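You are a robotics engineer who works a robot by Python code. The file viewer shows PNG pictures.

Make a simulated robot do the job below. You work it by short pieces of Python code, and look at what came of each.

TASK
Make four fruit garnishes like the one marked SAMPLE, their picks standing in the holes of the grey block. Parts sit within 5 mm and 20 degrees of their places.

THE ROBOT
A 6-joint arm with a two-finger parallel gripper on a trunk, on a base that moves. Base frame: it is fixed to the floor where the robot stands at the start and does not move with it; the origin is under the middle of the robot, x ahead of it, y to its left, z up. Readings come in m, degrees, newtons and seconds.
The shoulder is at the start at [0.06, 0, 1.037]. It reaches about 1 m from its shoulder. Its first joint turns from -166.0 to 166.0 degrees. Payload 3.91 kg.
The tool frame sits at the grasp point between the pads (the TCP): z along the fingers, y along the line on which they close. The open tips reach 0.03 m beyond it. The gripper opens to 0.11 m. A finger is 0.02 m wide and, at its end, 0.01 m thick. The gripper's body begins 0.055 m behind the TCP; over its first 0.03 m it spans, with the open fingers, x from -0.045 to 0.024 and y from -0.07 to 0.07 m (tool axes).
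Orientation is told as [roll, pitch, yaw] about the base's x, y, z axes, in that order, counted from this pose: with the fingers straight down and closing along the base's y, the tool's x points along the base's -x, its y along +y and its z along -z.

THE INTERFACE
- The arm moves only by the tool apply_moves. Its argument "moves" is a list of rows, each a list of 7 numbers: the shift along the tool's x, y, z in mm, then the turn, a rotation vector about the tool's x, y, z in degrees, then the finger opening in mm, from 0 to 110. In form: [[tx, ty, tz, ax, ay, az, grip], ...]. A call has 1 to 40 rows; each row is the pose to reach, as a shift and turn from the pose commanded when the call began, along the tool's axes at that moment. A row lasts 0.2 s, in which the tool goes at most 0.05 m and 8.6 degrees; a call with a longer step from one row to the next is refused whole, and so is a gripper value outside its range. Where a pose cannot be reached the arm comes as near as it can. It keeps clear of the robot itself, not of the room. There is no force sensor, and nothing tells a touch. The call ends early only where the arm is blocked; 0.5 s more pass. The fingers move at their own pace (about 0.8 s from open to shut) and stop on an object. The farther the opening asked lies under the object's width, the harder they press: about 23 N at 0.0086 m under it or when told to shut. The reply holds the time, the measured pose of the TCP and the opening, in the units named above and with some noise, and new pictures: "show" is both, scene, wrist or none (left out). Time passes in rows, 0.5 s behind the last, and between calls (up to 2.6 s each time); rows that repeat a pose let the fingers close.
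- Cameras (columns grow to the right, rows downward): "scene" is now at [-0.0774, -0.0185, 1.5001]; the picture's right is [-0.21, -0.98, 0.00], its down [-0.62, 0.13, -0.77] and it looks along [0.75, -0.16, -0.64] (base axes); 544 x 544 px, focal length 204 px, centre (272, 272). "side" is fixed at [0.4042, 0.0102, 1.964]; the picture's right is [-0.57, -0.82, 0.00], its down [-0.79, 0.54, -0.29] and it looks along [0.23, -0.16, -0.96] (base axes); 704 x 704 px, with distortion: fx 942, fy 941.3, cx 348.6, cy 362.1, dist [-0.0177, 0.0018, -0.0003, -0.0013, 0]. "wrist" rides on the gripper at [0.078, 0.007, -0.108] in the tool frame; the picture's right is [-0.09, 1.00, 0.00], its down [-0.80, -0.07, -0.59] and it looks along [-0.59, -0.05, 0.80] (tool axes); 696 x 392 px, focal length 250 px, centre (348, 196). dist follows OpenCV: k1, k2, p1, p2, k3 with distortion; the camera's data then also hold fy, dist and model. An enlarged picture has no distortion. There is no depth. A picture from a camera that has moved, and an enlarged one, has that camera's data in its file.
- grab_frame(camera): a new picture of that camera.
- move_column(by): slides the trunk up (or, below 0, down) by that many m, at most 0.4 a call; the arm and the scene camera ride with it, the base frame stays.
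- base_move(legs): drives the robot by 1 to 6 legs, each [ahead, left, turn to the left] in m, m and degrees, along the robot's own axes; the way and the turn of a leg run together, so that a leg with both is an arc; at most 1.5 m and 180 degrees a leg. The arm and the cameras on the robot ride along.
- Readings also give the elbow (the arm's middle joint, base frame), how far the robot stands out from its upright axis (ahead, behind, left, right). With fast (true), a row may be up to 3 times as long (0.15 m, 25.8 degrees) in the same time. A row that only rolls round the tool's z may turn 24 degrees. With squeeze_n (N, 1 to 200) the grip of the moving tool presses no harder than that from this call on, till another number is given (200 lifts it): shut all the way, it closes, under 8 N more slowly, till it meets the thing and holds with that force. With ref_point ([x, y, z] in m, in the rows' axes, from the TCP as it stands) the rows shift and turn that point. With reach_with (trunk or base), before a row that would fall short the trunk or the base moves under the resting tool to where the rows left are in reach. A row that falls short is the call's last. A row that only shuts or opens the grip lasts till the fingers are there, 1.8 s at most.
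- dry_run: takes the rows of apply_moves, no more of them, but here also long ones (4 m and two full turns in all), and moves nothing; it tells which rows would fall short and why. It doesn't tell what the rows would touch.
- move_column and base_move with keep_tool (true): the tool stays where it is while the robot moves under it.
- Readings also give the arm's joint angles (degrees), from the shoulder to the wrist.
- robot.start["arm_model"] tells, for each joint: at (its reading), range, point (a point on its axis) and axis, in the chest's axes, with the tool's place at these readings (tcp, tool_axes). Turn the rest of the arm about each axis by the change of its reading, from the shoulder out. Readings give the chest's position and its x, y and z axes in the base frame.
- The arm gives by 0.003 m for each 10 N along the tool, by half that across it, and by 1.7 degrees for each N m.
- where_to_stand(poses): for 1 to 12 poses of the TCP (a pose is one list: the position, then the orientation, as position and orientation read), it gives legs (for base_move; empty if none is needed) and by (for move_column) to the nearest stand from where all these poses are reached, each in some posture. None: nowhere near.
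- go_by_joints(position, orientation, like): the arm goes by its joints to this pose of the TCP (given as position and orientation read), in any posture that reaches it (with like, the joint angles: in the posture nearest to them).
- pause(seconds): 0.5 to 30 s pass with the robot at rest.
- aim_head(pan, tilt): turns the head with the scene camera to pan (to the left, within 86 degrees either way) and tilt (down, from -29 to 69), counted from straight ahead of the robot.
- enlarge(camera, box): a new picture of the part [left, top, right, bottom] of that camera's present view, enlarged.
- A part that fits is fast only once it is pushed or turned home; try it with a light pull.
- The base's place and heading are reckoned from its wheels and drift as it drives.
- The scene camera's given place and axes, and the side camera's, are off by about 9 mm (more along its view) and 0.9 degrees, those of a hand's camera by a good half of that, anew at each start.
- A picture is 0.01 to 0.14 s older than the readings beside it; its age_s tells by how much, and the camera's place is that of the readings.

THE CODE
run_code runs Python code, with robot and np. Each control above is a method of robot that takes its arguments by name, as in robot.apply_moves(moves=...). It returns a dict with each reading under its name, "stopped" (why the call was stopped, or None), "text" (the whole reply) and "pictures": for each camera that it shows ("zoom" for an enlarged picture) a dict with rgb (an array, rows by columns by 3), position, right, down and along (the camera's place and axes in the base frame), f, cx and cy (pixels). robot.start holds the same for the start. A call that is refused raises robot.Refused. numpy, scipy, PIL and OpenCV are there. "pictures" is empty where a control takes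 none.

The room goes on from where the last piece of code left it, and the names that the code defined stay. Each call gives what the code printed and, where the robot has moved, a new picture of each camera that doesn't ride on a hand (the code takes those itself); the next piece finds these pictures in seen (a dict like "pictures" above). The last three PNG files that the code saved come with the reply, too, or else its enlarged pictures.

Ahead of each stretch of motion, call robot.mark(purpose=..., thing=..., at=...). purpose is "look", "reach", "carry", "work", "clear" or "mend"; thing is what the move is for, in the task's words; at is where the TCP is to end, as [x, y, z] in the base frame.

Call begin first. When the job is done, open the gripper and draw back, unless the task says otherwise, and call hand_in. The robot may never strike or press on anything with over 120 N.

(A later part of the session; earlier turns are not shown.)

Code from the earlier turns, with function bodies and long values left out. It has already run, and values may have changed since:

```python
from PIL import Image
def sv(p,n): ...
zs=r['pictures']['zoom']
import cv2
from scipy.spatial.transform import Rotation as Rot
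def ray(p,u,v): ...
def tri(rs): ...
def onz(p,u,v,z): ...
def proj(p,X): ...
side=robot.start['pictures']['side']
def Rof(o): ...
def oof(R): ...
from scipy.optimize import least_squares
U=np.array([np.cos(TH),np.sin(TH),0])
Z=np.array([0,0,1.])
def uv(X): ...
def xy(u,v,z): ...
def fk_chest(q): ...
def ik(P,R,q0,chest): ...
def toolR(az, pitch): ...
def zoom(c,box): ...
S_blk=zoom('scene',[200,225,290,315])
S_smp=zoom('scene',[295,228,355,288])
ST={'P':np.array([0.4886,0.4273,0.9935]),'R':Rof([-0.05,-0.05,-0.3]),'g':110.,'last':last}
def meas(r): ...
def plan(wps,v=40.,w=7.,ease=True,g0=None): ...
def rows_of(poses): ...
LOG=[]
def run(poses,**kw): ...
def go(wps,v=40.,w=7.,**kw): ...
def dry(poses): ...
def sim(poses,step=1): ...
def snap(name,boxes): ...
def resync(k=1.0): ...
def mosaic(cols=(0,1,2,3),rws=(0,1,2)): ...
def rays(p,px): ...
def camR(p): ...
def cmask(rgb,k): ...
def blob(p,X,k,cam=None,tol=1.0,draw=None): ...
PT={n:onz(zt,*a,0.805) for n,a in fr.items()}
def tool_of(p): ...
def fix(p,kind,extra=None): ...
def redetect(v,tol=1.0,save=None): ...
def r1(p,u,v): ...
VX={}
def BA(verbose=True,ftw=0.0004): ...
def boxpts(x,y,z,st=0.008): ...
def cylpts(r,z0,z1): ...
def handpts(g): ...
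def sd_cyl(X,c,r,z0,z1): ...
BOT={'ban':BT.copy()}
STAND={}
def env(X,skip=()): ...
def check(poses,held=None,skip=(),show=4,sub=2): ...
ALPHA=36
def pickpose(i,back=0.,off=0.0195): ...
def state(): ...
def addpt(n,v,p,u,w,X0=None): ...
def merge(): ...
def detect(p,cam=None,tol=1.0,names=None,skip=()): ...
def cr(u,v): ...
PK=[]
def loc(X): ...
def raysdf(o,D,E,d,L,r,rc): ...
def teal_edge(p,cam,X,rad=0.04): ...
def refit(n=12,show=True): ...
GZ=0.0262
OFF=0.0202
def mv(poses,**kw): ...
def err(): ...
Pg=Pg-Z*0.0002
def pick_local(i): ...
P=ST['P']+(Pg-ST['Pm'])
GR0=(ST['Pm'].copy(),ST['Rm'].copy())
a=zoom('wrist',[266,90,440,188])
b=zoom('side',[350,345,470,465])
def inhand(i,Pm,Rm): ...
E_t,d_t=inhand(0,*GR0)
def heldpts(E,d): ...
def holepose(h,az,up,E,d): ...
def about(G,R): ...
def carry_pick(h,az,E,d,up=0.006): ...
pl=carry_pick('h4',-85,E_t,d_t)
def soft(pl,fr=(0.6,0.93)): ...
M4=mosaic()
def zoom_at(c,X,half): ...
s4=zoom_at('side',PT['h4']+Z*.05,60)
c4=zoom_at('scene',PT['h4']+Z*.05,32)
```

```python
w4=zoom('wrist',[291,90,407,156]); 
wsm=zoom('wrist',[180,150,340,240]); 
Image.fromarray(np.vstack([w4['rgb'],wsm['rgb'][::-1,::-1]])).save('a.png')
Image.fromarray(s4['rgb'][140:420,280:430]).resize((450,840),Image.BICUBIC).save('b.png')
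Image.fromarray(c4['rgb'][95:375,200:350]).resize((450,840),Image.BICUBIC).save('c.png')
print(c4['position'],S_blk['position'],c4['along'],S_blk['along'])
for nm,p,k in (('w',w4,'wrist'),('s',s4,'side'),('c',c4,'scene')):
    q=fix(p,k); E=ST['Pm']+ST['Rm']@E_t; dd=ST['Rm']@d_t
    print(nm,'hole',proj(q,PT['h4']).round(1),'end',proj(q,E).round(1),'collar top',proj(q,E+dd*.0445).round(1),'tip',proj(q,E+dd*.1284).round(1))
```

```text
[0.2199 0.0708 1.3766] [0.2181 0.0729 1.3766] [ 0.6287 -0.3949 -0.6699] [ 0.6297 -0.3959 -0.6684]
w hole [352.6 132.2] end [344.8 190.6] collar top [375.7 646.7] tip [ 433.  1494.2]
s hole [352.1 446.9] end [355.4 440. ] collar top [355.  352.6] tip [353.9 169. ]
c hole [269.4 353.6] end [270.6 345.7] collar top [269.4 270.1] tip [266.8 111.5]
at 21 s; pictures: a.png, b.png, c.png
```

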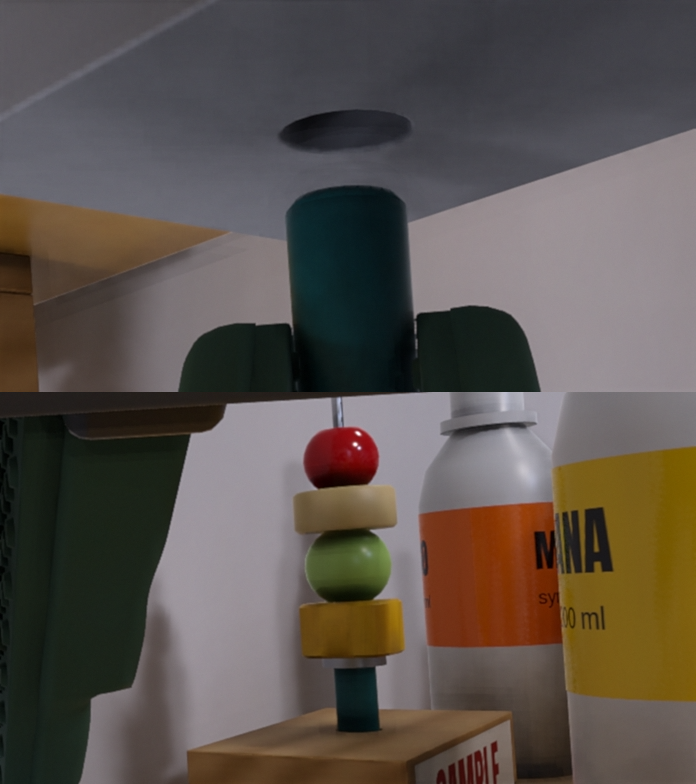

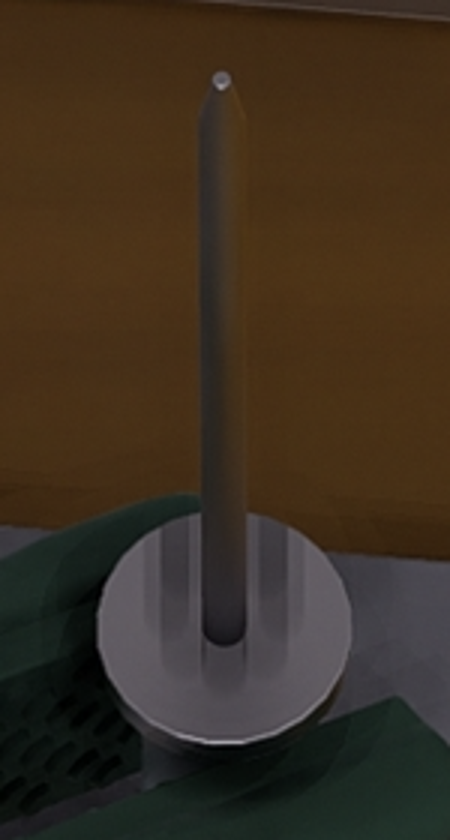

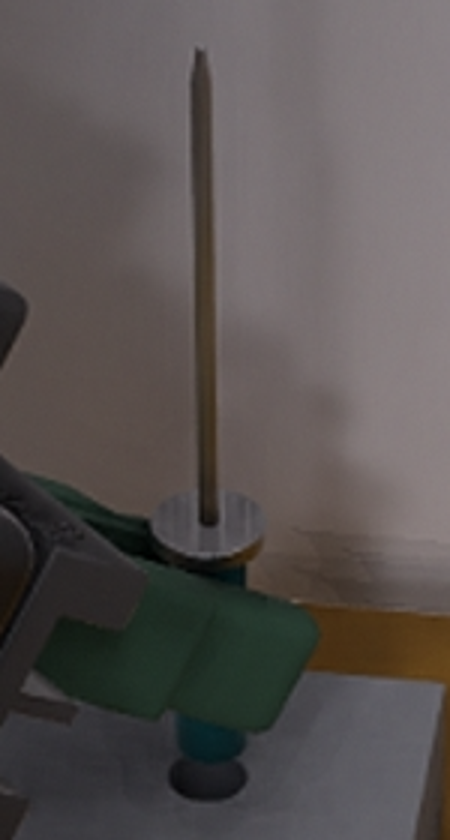

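```python
P=ST['P']+xy(-0.0001,0.0007,0); R=ST['R']
E=ST['Pm']+ST['Rm']@E_t; gap=E[2]+0.0008-PT['h4'][2]; print('gap',gap)
r=mv([(P-Z*a,R,0) for a in (0.002,gap-.002,gap+.001,gap+.004,gap+.007,gap+.009,gap+.0095)])
w5=zoom('wrist',[291,90,407,156]); sv(w5,'a.png')
s5=zoom_at('side',PT['h4']+Z*.05,60); sv(s5,'b.png')
c5=zoom_at('scene',PT['h4']+Z*.05,32); sv(c5,'c.png')
```

```text
gap 0.006369461693022882
t 23.3 rows 7 tcp uvz [0.7775 0.3117 0.8779] err mm [-0.3 -0.2  0.8] deg [-0.18  0.23 -0.  ] w 0.0105 q [26.5, 39.8, 0.0, 103.5, -88.9, 43.5, 132.1] chest z 0.917  
 cam-tool [0.7778 0.3117 0.879 ] err mm [ 0.03 -0.27  1.89] deg [-0.13  0.33  0.17]
at 23 s; pictures: scene, side, a.png, b.png, c.png
```

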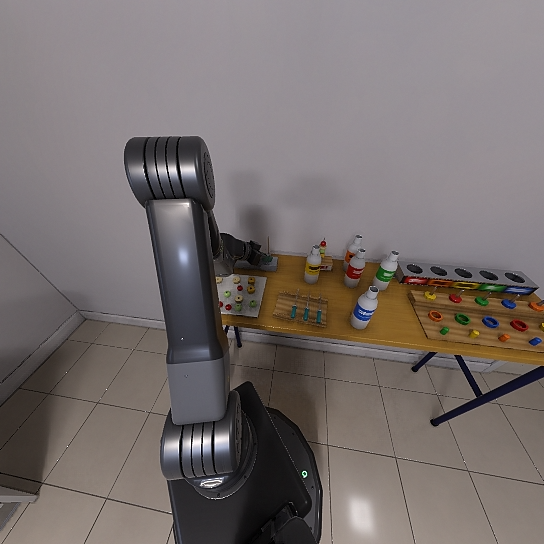

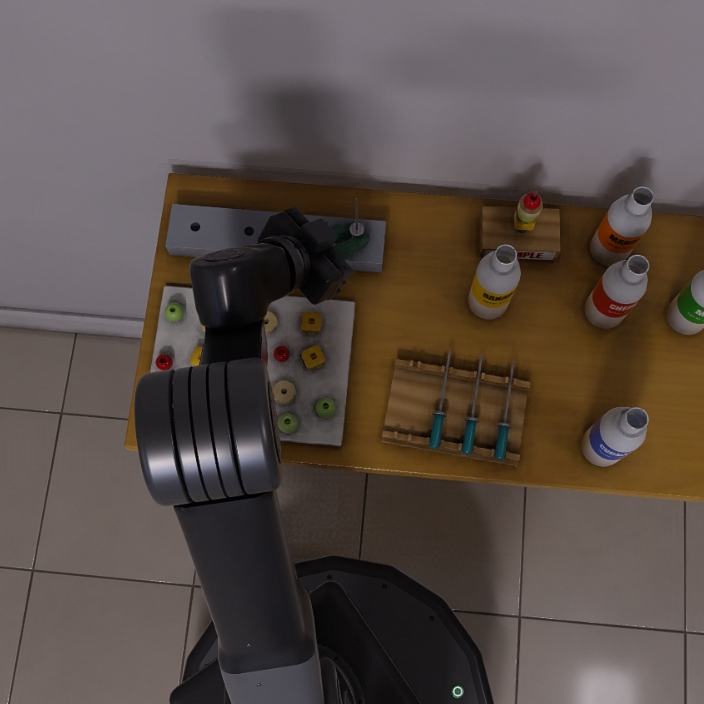

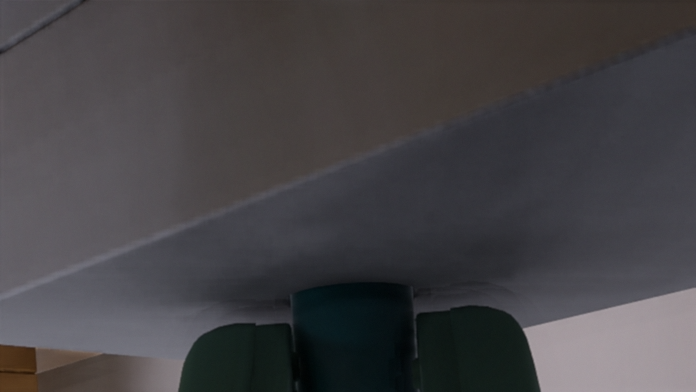

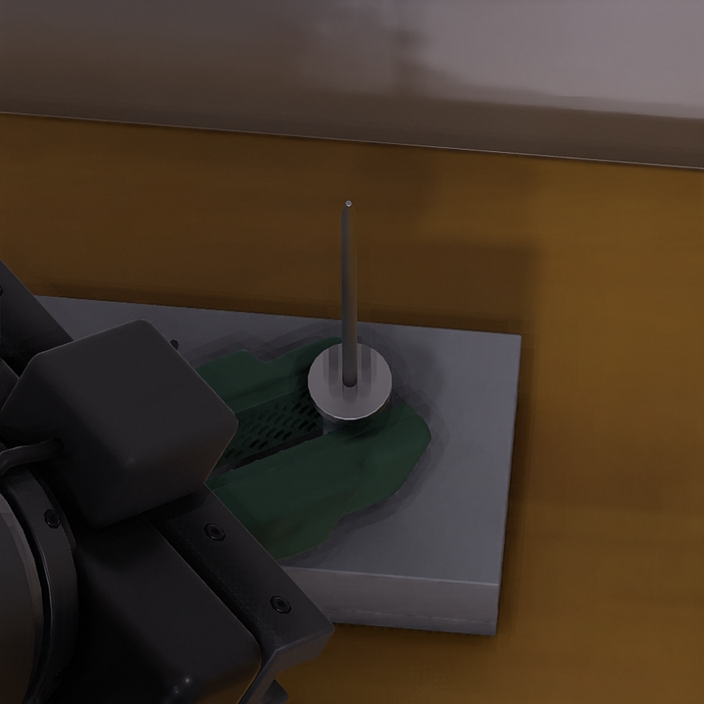

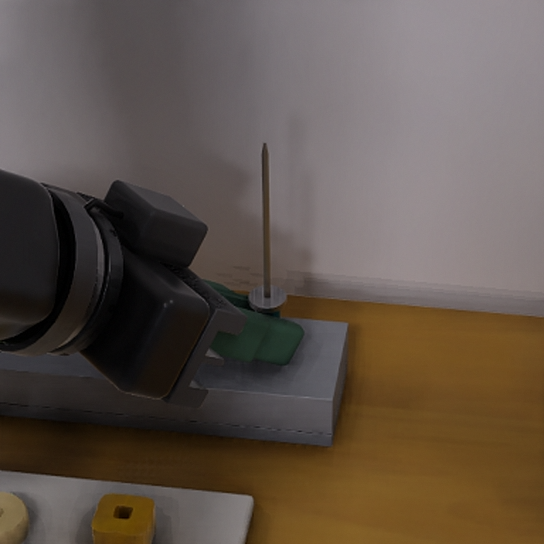

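```python
robot.mark(purpose='clear',thing='first pick',at=list(ST['P']))
r=mv([(ST['P'],ST['R'],28)])
w6=zoom('wrist',[266,110,440,208]); sv(w6,'a.png')
s6=zoom_at('side',PT['h4']+Z*.05,60); sv(s6,'b.png')
c6=zoom_at('scene',PT['h4']+Z*.05,32); sv(c6,'c.png')
```

```text
t 24.0 rows 1 tcp uvz [0.7774 0.3115 0.8778] err mm [-0.4 -0.4  0.7] deg [-0.04 -0.2   0.06] w 0.0277 q [26.6, 39.8, 0.0, 103.7, -89.7, 43.4, 133.0] chest z 0.917  
 cam-tool [0.7778 0.3121 0.8767] err mm [ 0.04  0.12 -0.34] deg [ 0.01 -0.13  0.11]
at 24 s; pictures: scene, side, a.png, b.png, c.png
```

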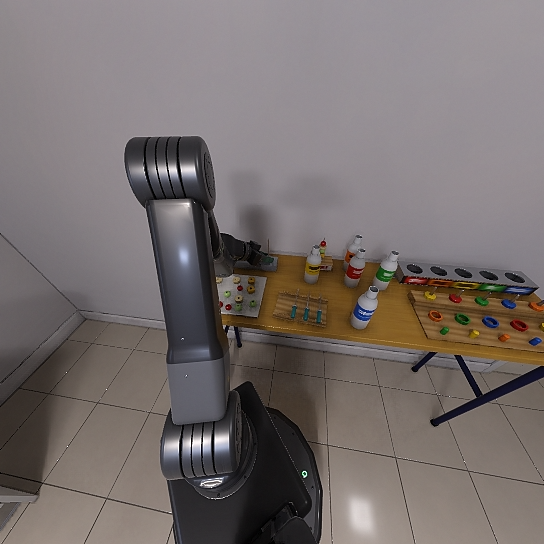

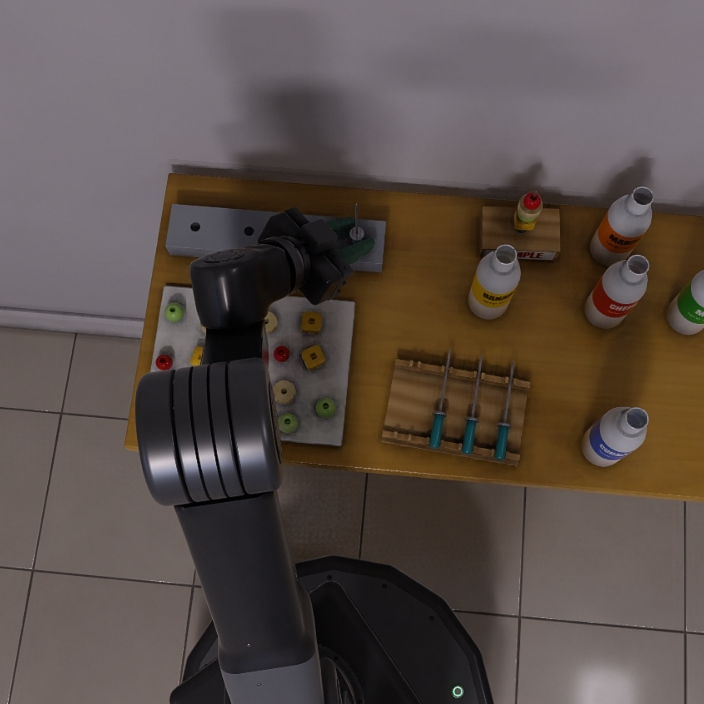

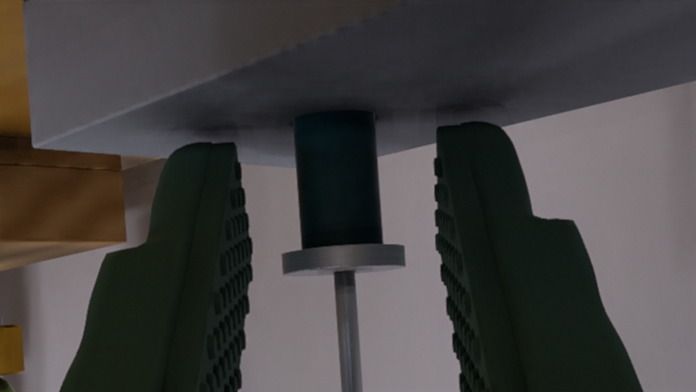

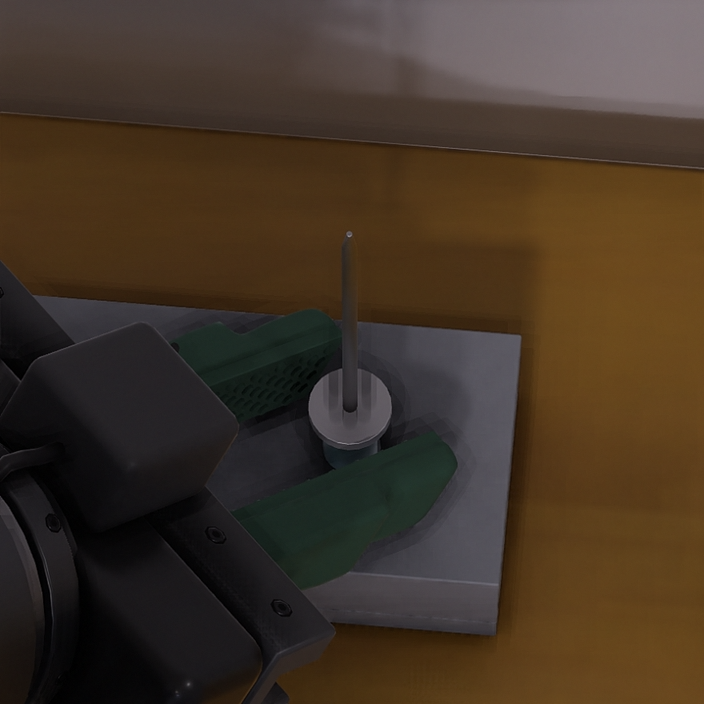

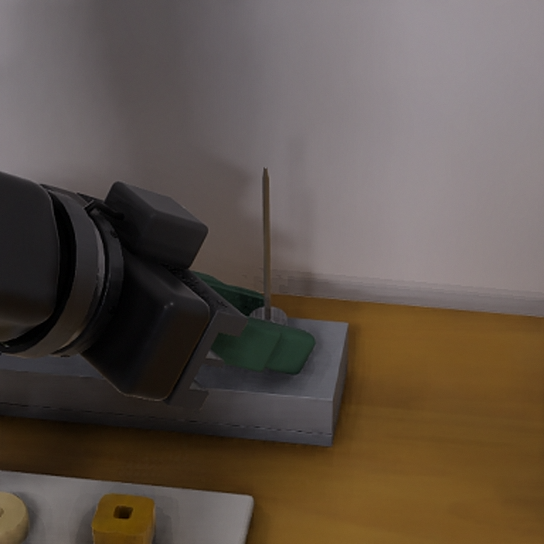

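```python
T4,e=tri([ray(fix(s6,'side'),349.3,234.3),ray(fix(c6,'scene'),265.8,168.5)]); print(uv(T4),e,uv(T4-PT['h4'])*1000)
ZTIP=PT['h4'][2]+0.1065
STAND['h4']=(np.r_[PT['h4'][:2],ZTIP],PT['h4'][2]-.01)
refit()
def to_pick(i,g=24):
    Pg,Rg=pickpose(i,0,OFF); Pp,_=pickpose(i,0.035,OFF); G0=ST['P']+ST['R'][:,2]*GZ; Gg=Pg+Rg[:,2]*GZ; a0=oof(ST['R'])[2]; u0,ug=uv(G0),uv(Gg)
    mid=xy(ug[0]*.65+u0[0]*.35,ug[1]*.35+u0[1]*.65,0.925)
    return soft(plan([(ST['P']-ST['R'][:,2]*0.04,ST['R'],28,25),(*about(mid,toolR(a0*.55-45.7*.45,88)),26),(Pp+Z*.01,Rg,g),(Pg,Rg,g,20)],v=40,w=7))
pl=to_pick(1); print(len(pl)); check(pl,show=7); dry(pl)
```

```text
[0.7912 0.2979 0.9537] [np.float64(5.7458612858606174e-05), np.float64(5.7458612858549016e-05)] [ -0.0256   0.2686 104.9602]
D [-0.19 -0.22  0.14] [-0.05  0.02 -0.01]
[[-1.06  0.54 -0.11 -0.02 -0.16 -0.11]
 [ 1.01 -0.43 -0.09 -0.29  0.19 -0.12]
 [-0.06  0.82  0.72  0.26 -0.01  0.17]
 [ 0.67 -0.45 -1.19  0.09  0.1  -0.05]
 [-0.29  0.19  0.92  0.02  0.01 -0.02]
 [-0.31 -0.37 -1.02 -0.03  0.15  0.08]
 [-0.41 -0.58 -0.51 -0.01  0.29  0.1 ]
 [ 0.22 -0.05  1.76 -0.08  0.31  0.18]
 [ 0.23  0.34 -0.47  0.06 -0.15  0.11]]
21
clear: [(('fing', 'table'), 6.7, 20), (('fing', 'block'), 7.2, 0), (('fing', 'pickh4'), 9.1, 0), (('body', 'ban'), 23.0, 20), (('cam', 'b2'), 23.9, 0), (('cam', 'b1'), 28.4, 0), (('cam', 'r2'), 37.8, 0)]
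q end [51. 40.  0. 87. -3. 89. -4.] max step [ 3.8  3.8  0.   2.8 14.   6.7 16. ] min|j6| 40.0
every row is in reach
at 24 s; pictures: scene, side
```

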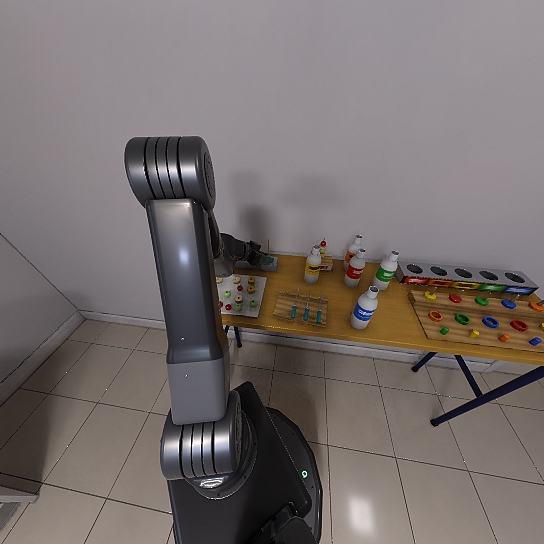

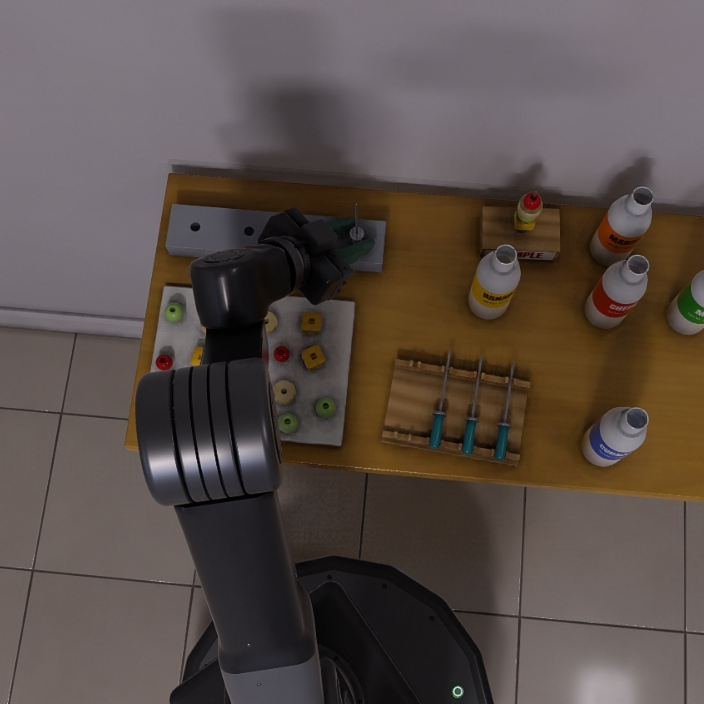

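```python
fz=fix(zs,'side'); fsm=fix(S_smp,'scene',VX['sc1']); fws=fix(wsm,'wrist')
def up_(u,v): return 696-u,392-(v-392)
Ts,e=tri([ray(fz,387,125.5),ray(fsm,266,91.5)]); print('sample tip',uv(Ts),e)
Bc,e=tri([ray(fz,528,477),ray(fsm,346,338)]); print('block FR top',uv(Bc),e)
Bl,e=tri([ray(fz,72,462),ray(fws,*up_(512,713))]); print('block FL top',uv(Bl),e)
Ch,e=tri([ray(fz,364,181),ray(fsm,257,141),ray(fws,*up_(341,458))]); print('cherry',uv(Ch),e)
def zat(cam,u,v,c,r=0):
    o,d=ray(cam,u,v); dist=np.hypot(*(c-o)[:2])-r; return (o+d*dist/np.hypot(*d[:2]))[2]
for n,(u,v,r_) in {'hole front':(359,732,.006),'collar bottom':(355,668,.009),'cube bottom':(353,658.5,.014),'cube top':(351,602,.014),'green c':(348,566,0),'ban bottom':(346,531,.015),'ban top':(345,486,.015),'cherry c':(341,458,0),'cherry top':(340,427,0)}.items():
    print(n,round(1000*(zat(fws,*up_(u,v),Ch,r_)),1))
f6=fix(w6,'wrist')
for n,(u,v,r_) in {'hole front':(334,111,.006),'collar bottom':(342,245,.009),'collar top':(343,266,.009)}.items(): print('mine',n,round(1000*zat(f6,u,v,PT['h4'],r_),1))
```

```text
sample tip [0.8226 0.0878 0.9541] [np.float64(0.0003042709517933087), np.float64(0.0003042709517931796)]
block FR top [0.7947 0.0373 0.8482] [np.float64(9.567482310318322e-05), np.float64(9.567482310314245e-05)]
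block FL top [0.7744 0.137  0.8643] [np.float64(0.008973669332146786), np.float64(0.008973669332146716)]
cherry [0.8221 0.0878 0.9296] [np.float64(0.00020799635861944865), np.float64(0.0001412536582415052), np.float64(0.00033712316417650203)]
hole front 849.1
collar bottom 867.9
cube bottom 871.0
cube top 887.0
green c 897.4
ban bottom 907.2
ban top 919.9
cherry c 929.4
cherry top 938.6
mine hole front 848.7
mine collar bottom 867.6
mine collar top 870.5
at 24 s; pictures: none, as the robot has not moved
```

```python
ZTIP=0.9537; STAND['h4']=(np.r_[PT['h4'][:2],ZTIP],PT['h4'][2]-.01)
robot.mark(purpose='reach',thing='second pick',at=list(pl[-1][0]))
r=mv(pl); pick_local(1)
a=zoom('wrist',[266,90,440,188]); sv(a,'a.png')
b=zoom_at('side',PK[1][1],60); sv(b,'b.png')
c=zoom_at('scene',PK[1][1],25); sv(c,'c.png')
```

```text
t 28.4 rows 21 tcp uvz [0.5679 0.1791 0.8598] err mm [ 0.6 -1.8 -0.1] deg [ 0.15 -0.12  0.07] w 0.0247 q [50.5, 39.9, 0.0, 86.6, -2.8, 89.3, -4.2] chest z 0.917  
 cam-tool [0.5682 0.1799 0.8604] err mm [ 0.9  -0.94  0.53] deg [ 0.18 -0.17  0.  ]
grasp pt rel collar (along,left,up) [-19.15  -0.77   0.49] pick dir in tool [-0.8106 -0.0001 -0.5856]
at 28 s; pictures: scene, side, a.png, b.png, c.png
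```

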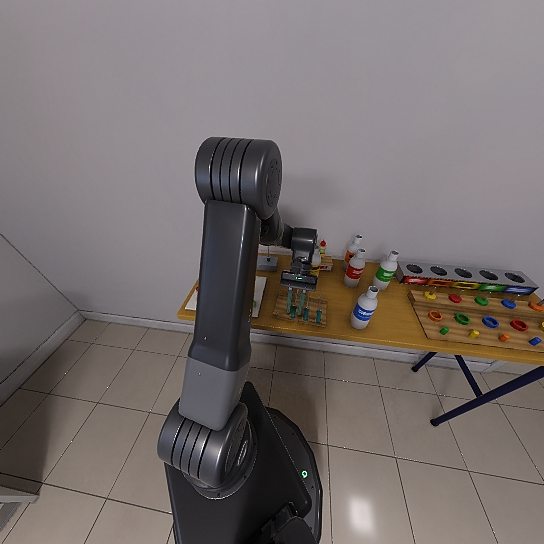

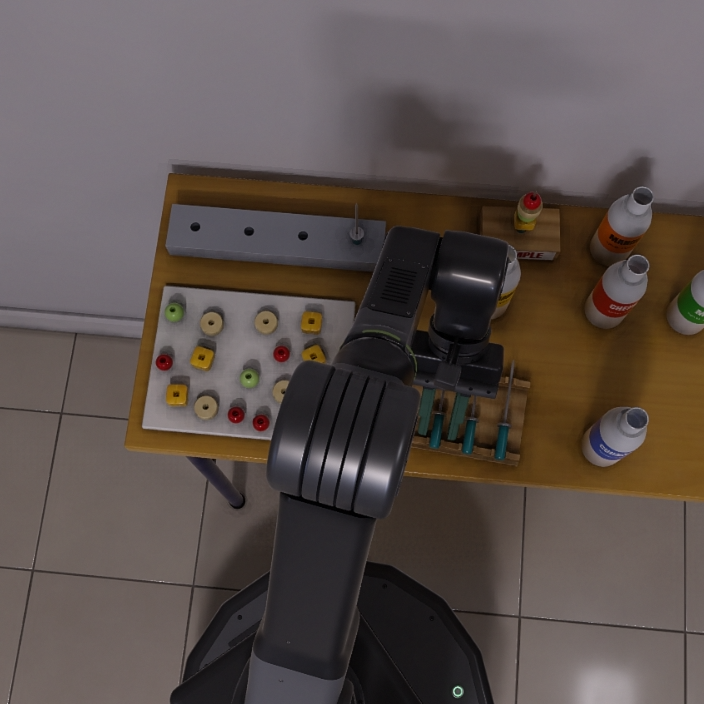

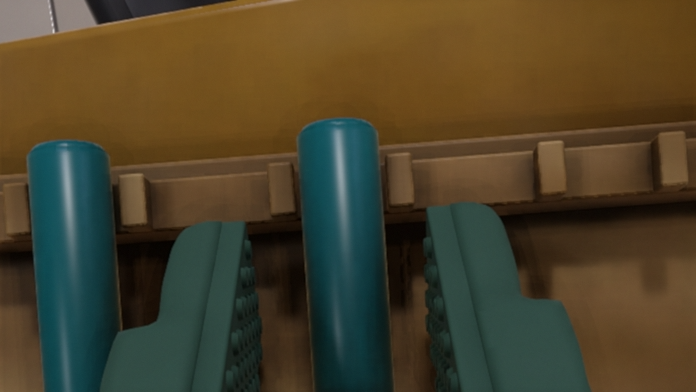

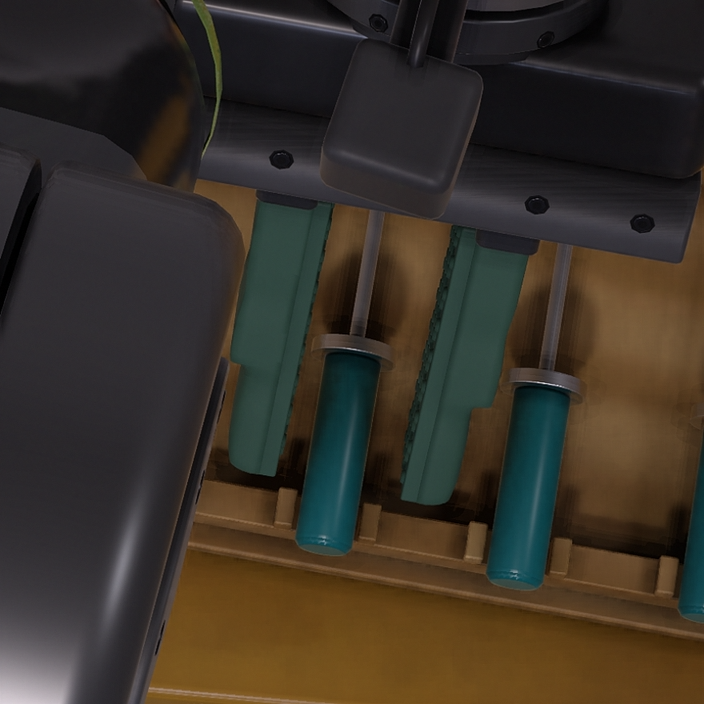

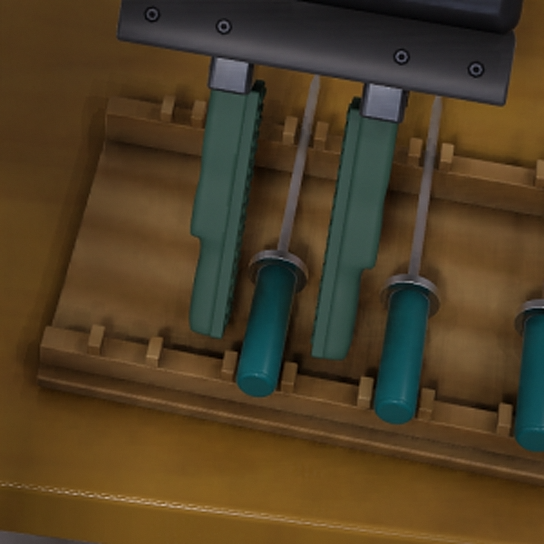

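```python
def grab_and_carry(i,h,az,corr):
    global E_t,d_t
    P=ST['P']+corr; R=ST['R']; E_t,d_t=inhand(i,ST['P']+corr+0.4*err(),R)
    keep=dict(ST); ST['P']=P; ST['g']=0
    pl=soft(carry_pick(h,az,E_t,d_t)); check(pl,heldpts(E_t,d_t),show=6); ST.update(keep)
    return [(P,R,ST['g']),(P,R,0)],pl
d=PK[1][2]
g_,pl=grab_and_carry(1,'h3',-80,-d*.0008+np.cross(Z,d)*.0005); print(E_t,d_t)
r=mv(g_); print(r['width'])
assert 0.009<r['width']<0.0125
robot.mark(purpose='carry',thing='second pick',at=list(pl[-1][0]-Z*.016))
r=mv(pl)
def hover_look(h):
    global w4,s4,c4
    w4=zoom('wrist',[291,90,407,156]); s4=zoom_at('side',PT[h]+Z*.05,60); c4=zoom_at('scene',PT[h]+Z*.05,32)
    sv(w4,'a.png')
    Image.fromarray(s4['rgb'][140:420,280:430]).resize((450,840),Image.BICUBIC).save('b.png')
    Image.fromarray(c4['rgb'][95:375,200:350]).resize((450,840),Image.BICUBIC).save('c.png')
    for nm,p,k,o in (('s',s4,'side',[280,140]),('c',c4,'scene',[200,95])):
        q=fix(p,k); E=PT[h]+Z*.006
        print(nm,'ideal: hole',((proj(q,PT[h])-o)*3).round(1),'collar top',((proj(q,E+Z*.0452)-o)*3).round(1),'tip',((proj(q,E+Z*.1284)-o)*3).round(1))
hover_look('h3')
```

```text
clear: [(('held', 'block'), 6.0, 20), (('held', 'table'), 12.3, 0), (('fing', 'table'), 12.6, 0), (('fing', 'block'), 18.1, 20), (('body', 'ban'), 27.3, 0), (('cam', 'g1'), 28.5, 20)]
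q end [ 18.  39.   0. 102. -84.  46. 129.] max step [ 3.9  3.9  0.   1.9 12.   6.1 12.8] min|j6| 43.0
[0.018  0.     0.0395] [-0.809   0.     -0.5878]
t 29.7 rows 2 tcp uvz [0.5668 0.1819 0.8602] err mm [0.3 0.4 0.3] deg [-0.09 -0.09  0.04] w 0.0108 q [50.4, 39.8, 0.0, 86.8, -2.9, 89.2, -3.9] chest z 0.917  
 cam-tool [0.5673 0.1793 0.8603] err mm [ 0.72 -2.18  0.45] deg [ 0.02 -0.01 -0.03]
0.0108
t 34.1 rows 21 tcp uvz [0.7774 0.3806 0.8938] err mm [ 1.2 -1.   1.3] deg [-0.13  0.11 -0.14] w 0.0108 q [18.3, 38.7, 0.0, 101.9, -84.1, 45.8, 128.8] chest z 0.9172  
 cam-tool [0.7759 0.3816 0.8947] err mm [-0.25  0.06  2.19] deg [-0.19  0.04 -0.12]
s ideal: hole [248.9 930.4] collar top [207.1 630.1] tip [131.2  84.3]
c ideal: hole [243.8 788.2] collar top [221.8 530.3] tip [181.9  61.6]
at 34 s; pictures: scene, side, a.png, b.png, c.png
```

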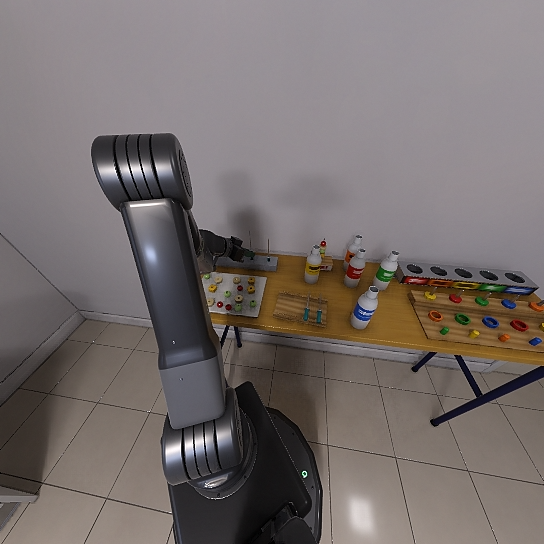

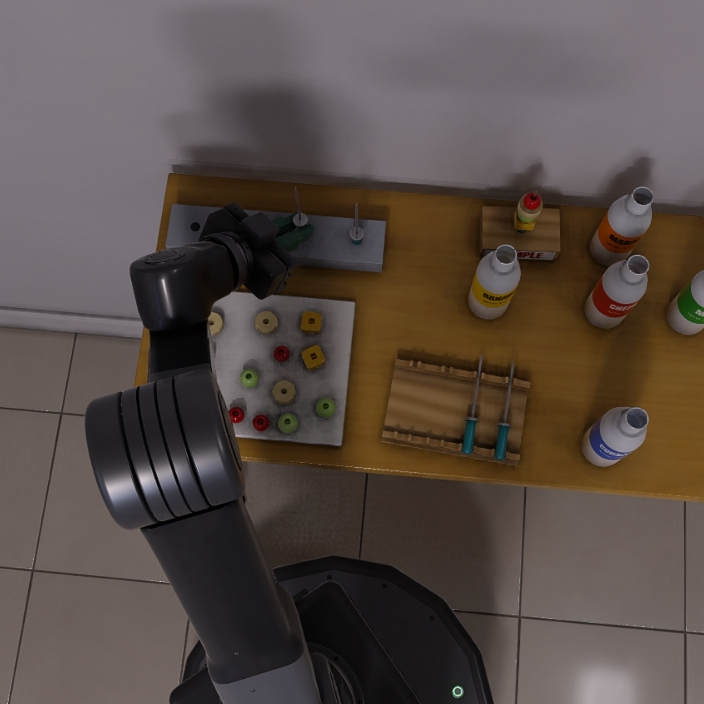

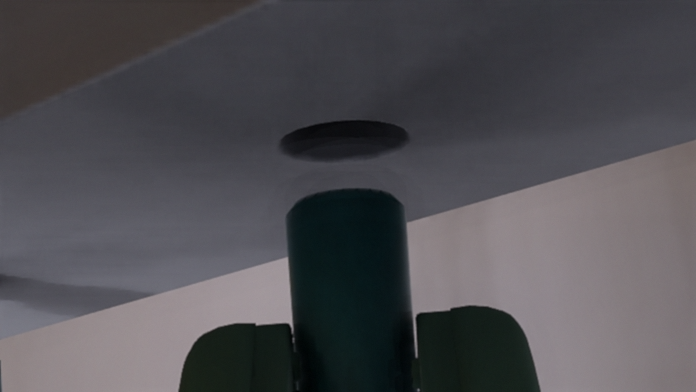

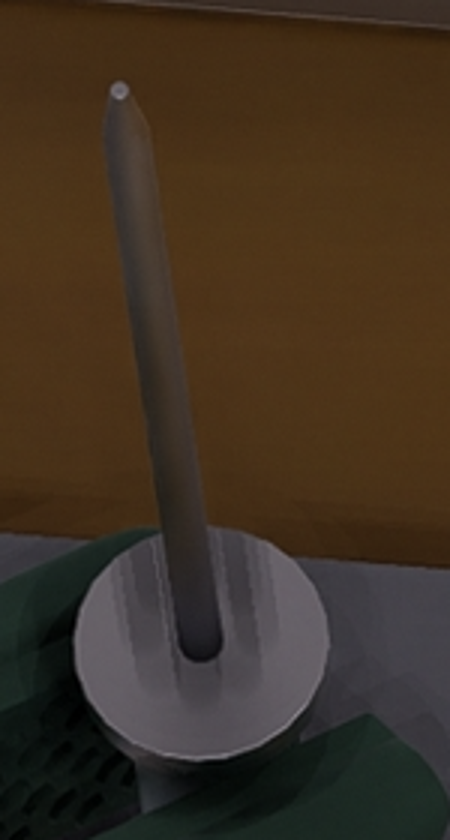

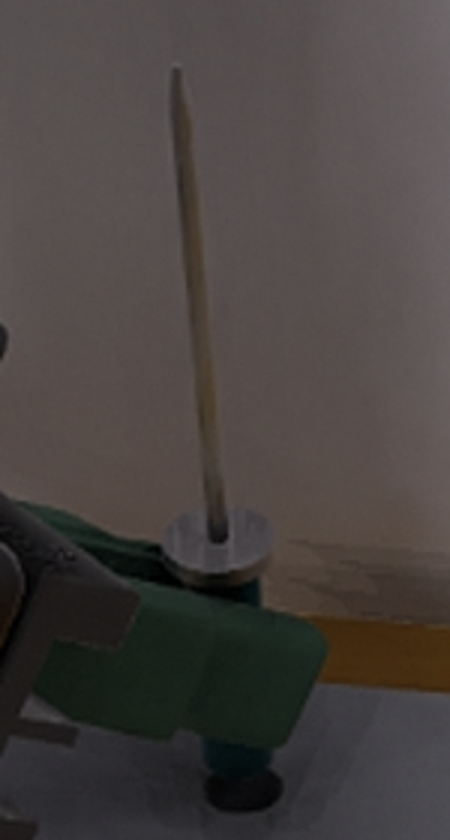

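```python
def axis_est(h,s_tip,s_col,c_tip,c_col,c_hole,w_hole,w_lr1,w_lr2):
    qs=fix(s4,'side'); qc=fix(c4,'scene'); qw=fix(w4,'wrist')
    so=lambda a:np.array(a)/3+[280,140]; co=lambda a:np.array(a)/3+[200,95]
    dc=co(c_hole)-proj(qc,PT[h]); dw=np.array(w_hole)-proj(qw,PT[h])
    def f(x):
        E=PT[h]+xy(*x[:3])/1000; d=Z+xy(x[3],x[4],0)/1000; d/=np.linalg.norm(d); C=E+d*.0452; T=E+d*.1284
        r=[(proj(qs,T)-so(s_tip))/0.6,(proj(qs,C)-so(s_col))/0.6,(proj(qc,T)+dc-co(c_tip))/[.5,1],(proj(qc,C)+dc-co(c_col))/.5]
        a,b=proj(qw,E)+dw,proj(qw,C)+dw
        for y,l_,r_ in (w_lr1,w_lr2): r.append([(a[0]+(b[0]-a[0])*(y-a[1])/(b[1]-a[1])-(l_+r_)/2)/1.5])
        return np.concatenate(r)
    s=least_squares(f,[0,0,6,0,0]); print('end offset u,v,gap',s.x[:3].round(2),'tilt deg',(s.x[3:]*.0573).round(2),'res',s.fun.round(1)); return s.x
x=axis_est('h3',(119.5,90.5),(202,643),(176.5,66),(218,538),(243.5,791),(344,140.5),(220,287,406),(320,292,413))
```

```text
end offset u,v,gap [-0.85  0.25  5.39] tilt deg [0.29 0.23] res [ 0.2  0.1 -0.7 -0.8 -0.1  0.8  0.2  0.3 -0.7  0. ]
at 34 s; pictures: none, as the robot has not moved
```

```python
def insert(h,x,depth=0.009):
    P=ST['P']-xy(x[0],x[1],0)/1000; R=ST['R']; gap=x[2]/1000
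    r=mv([(P-Z*a,R,0) for a in (0.001,gap-.002,gap+.001,gap+.004,gap+depth-.002,gap+depth)])
    w5=zoom('wrist',[291,90,407,156]); sv(w5,'a.png')
    c5=zoom_at('scene',PT[h]+Z*.05,32); sv(c5,'c.png'); print('tip expected',proj(fix(c5,'scene'),PT[h]+Z*(.1284-depth)))
insert('h3',x)
```

```text
t 35.8 rows 6 tcp uvz [0.7781 0.3813 0.8772] err mm [ 1.  -0.  -0.9] deg [-0.13  0.11 -0.14] w 0.0108 q [18.7, 40.4, 0.0, 102.3, -86.2, 45.4, 131.5] chest z 0.9172  
 cam-tool [0.7782 0.3823 0.8793] err mm [1.18 1.04 1.18] deg [-0.16  0.07 -0.07]
tip expected [262.9116 145.4256]
at 36 s; pictures: scene, side, a.png, c.png
```

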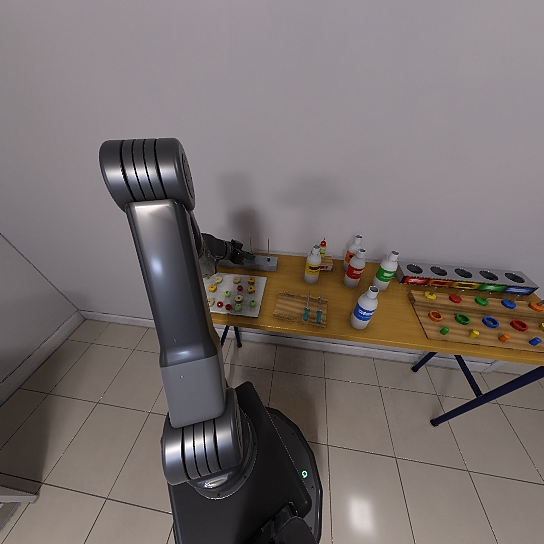

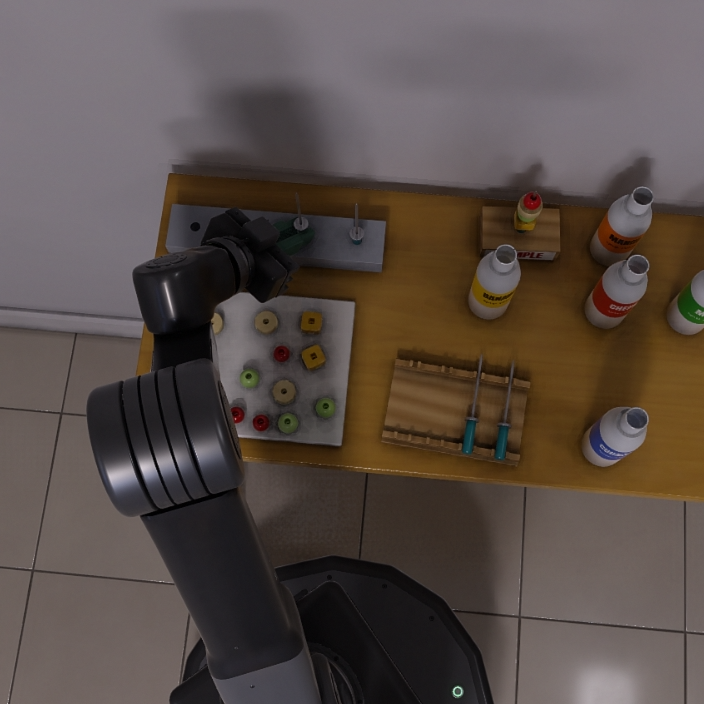

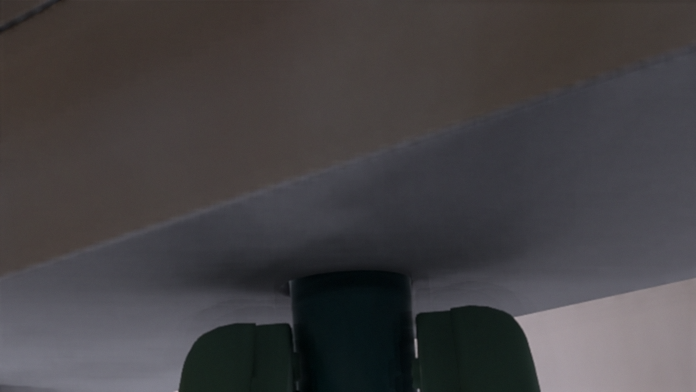

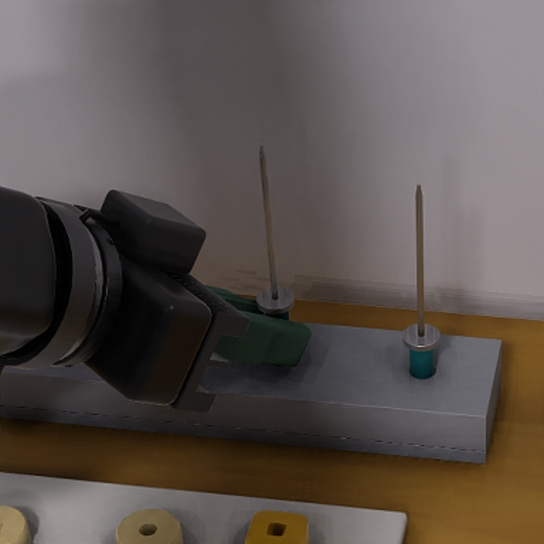

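```python
BT,e=tri([ray(fix(zs,'side'),210,492),ray(fix(S_smp,'scene',VX['sc1']),193,170)]); print(uv(BT),e); BOT['ban']=BT
fside=fix(side,'side')
for n,a in [('cherry',(636,266)),('orange',(643,197)),('blue',(636,418))]: BOT[n]=onz(fside,*a,BT[2])
def release(h,name):
    robot.mark(purpose='clear',thing=name,at=list(ST['P']-ST['R'][:,2]*.04))
    r=mv([(ST['P'],ST['R'],28)]); STAND[h]=(np.r_[PT[h][:2],ZTIP],PT[h][2]-.01)
    c6=zoom_at('scene',PT[h]+Z*.05,32); sv(c6,'c.png'); print('tip seated at',proj(fix(c6,'scene'),STAND[h][0]))
release('h3','second pick')
refit(show=False)
OFF=0.0206
pl=to_pick(2); print(len(pl)); check(pl,show=7); dry(pl)
```

```text
[0.7313 0.1238 0.974 ] [np.float64(0.00024409176439917668), np.float64(0.00024409176439936134)]
t 36.5 rows 1 tcp uvz [0.7782 0.3814 0.8773] err mm [ 1.2  0.1 -0.8] deg [-0.24  0.08 -0.12] w 0.0278 q [18.7, 40.4, 0.0, 102.2, -86.1, 45.4, 131.3] chest z 0.9172  
 cam-tool [0.7783 0.3824 0.8794] err mm [1.26 1.11 1.28] deg [-0.18  0.14 -0.06]
tip seated at [265.47   173.3122]
21
clear: [(('fing', 'table'), 6.7, 20), (('fing', 'block'), 8.7, 0), (('fing', 'pickh3'), 8.8, 0), (('body', 'ban'), 16.3, 20), (('cam', 'g1'), 19.1, 0), (('cam', 'y2'), 21.6, 0), (('cam', 'b1'), 24.9, 0)]
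q end [55. 41.  0. 85. -6. 89. -8.] max step [ 4.6  3.9  0.   2.7 13.   6.5 15.2] min|j6| 42.0
every row is in reach
at 37 s; pictures: scene, side, c.png
```

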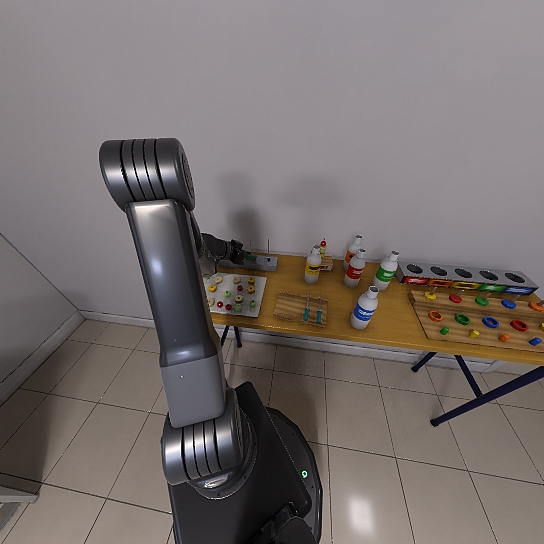

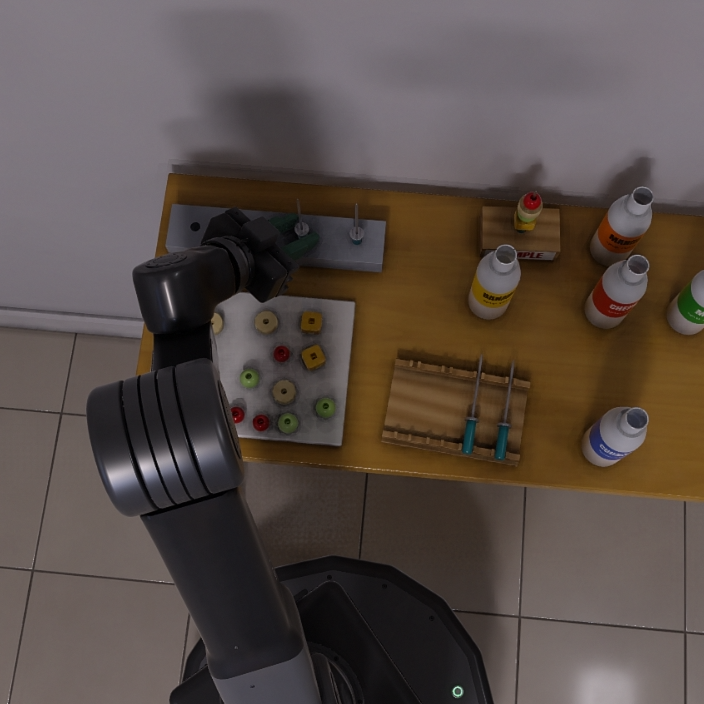

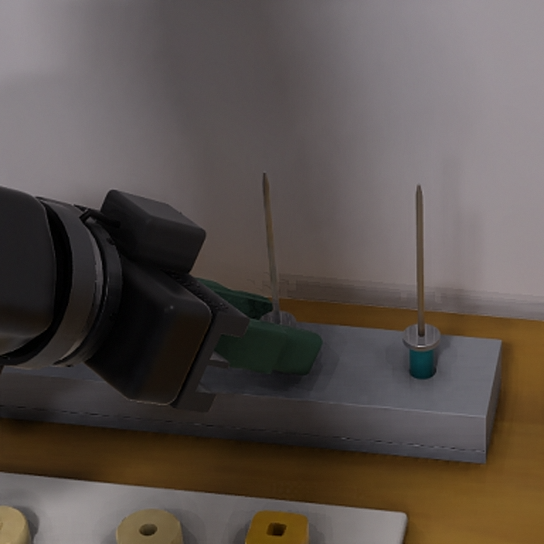

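```python
refit(100,False); pl=to_pick(2)
robot.mark(purpose='reach',thing='third pick',at=list(pl[-1][0]))
r=mv(pl); pick_local(2)
a=zoom('wrist',[266,90,440,188]); sv(a,'a.png')
b=zoom_at('side',PK[2][1],60); sv(b,'b.png')
c=zoom_at('scene',PK[2][1]+Z*.07+U*.05,45); sv(c,'c.png')
```

```text
t 40.9 rows 21 tcp uvz [0.5614 0.1414 0.8594] err mm [-1.1  0.3 -0.5] deg [-0.07  0.11 -0.35] w 0.0246 q [55.0, 41.0, 0.0, 85.4, -5.6, 89.3, -7.4] chest z 0.9162  
 cam-tool [0.561  0.1399 0.8599] err mm [-1.47 -1.12 -0.03] deg [-0.12  0.23 -0.36]
grasp pt rel collar (along,left,up) [-22.02  -1.23   0.03] pick dir in tool [-0.8068  0.0062 -0.5908]
at 41 s; pictures: scene, side, a.png, b.png, c.png
```

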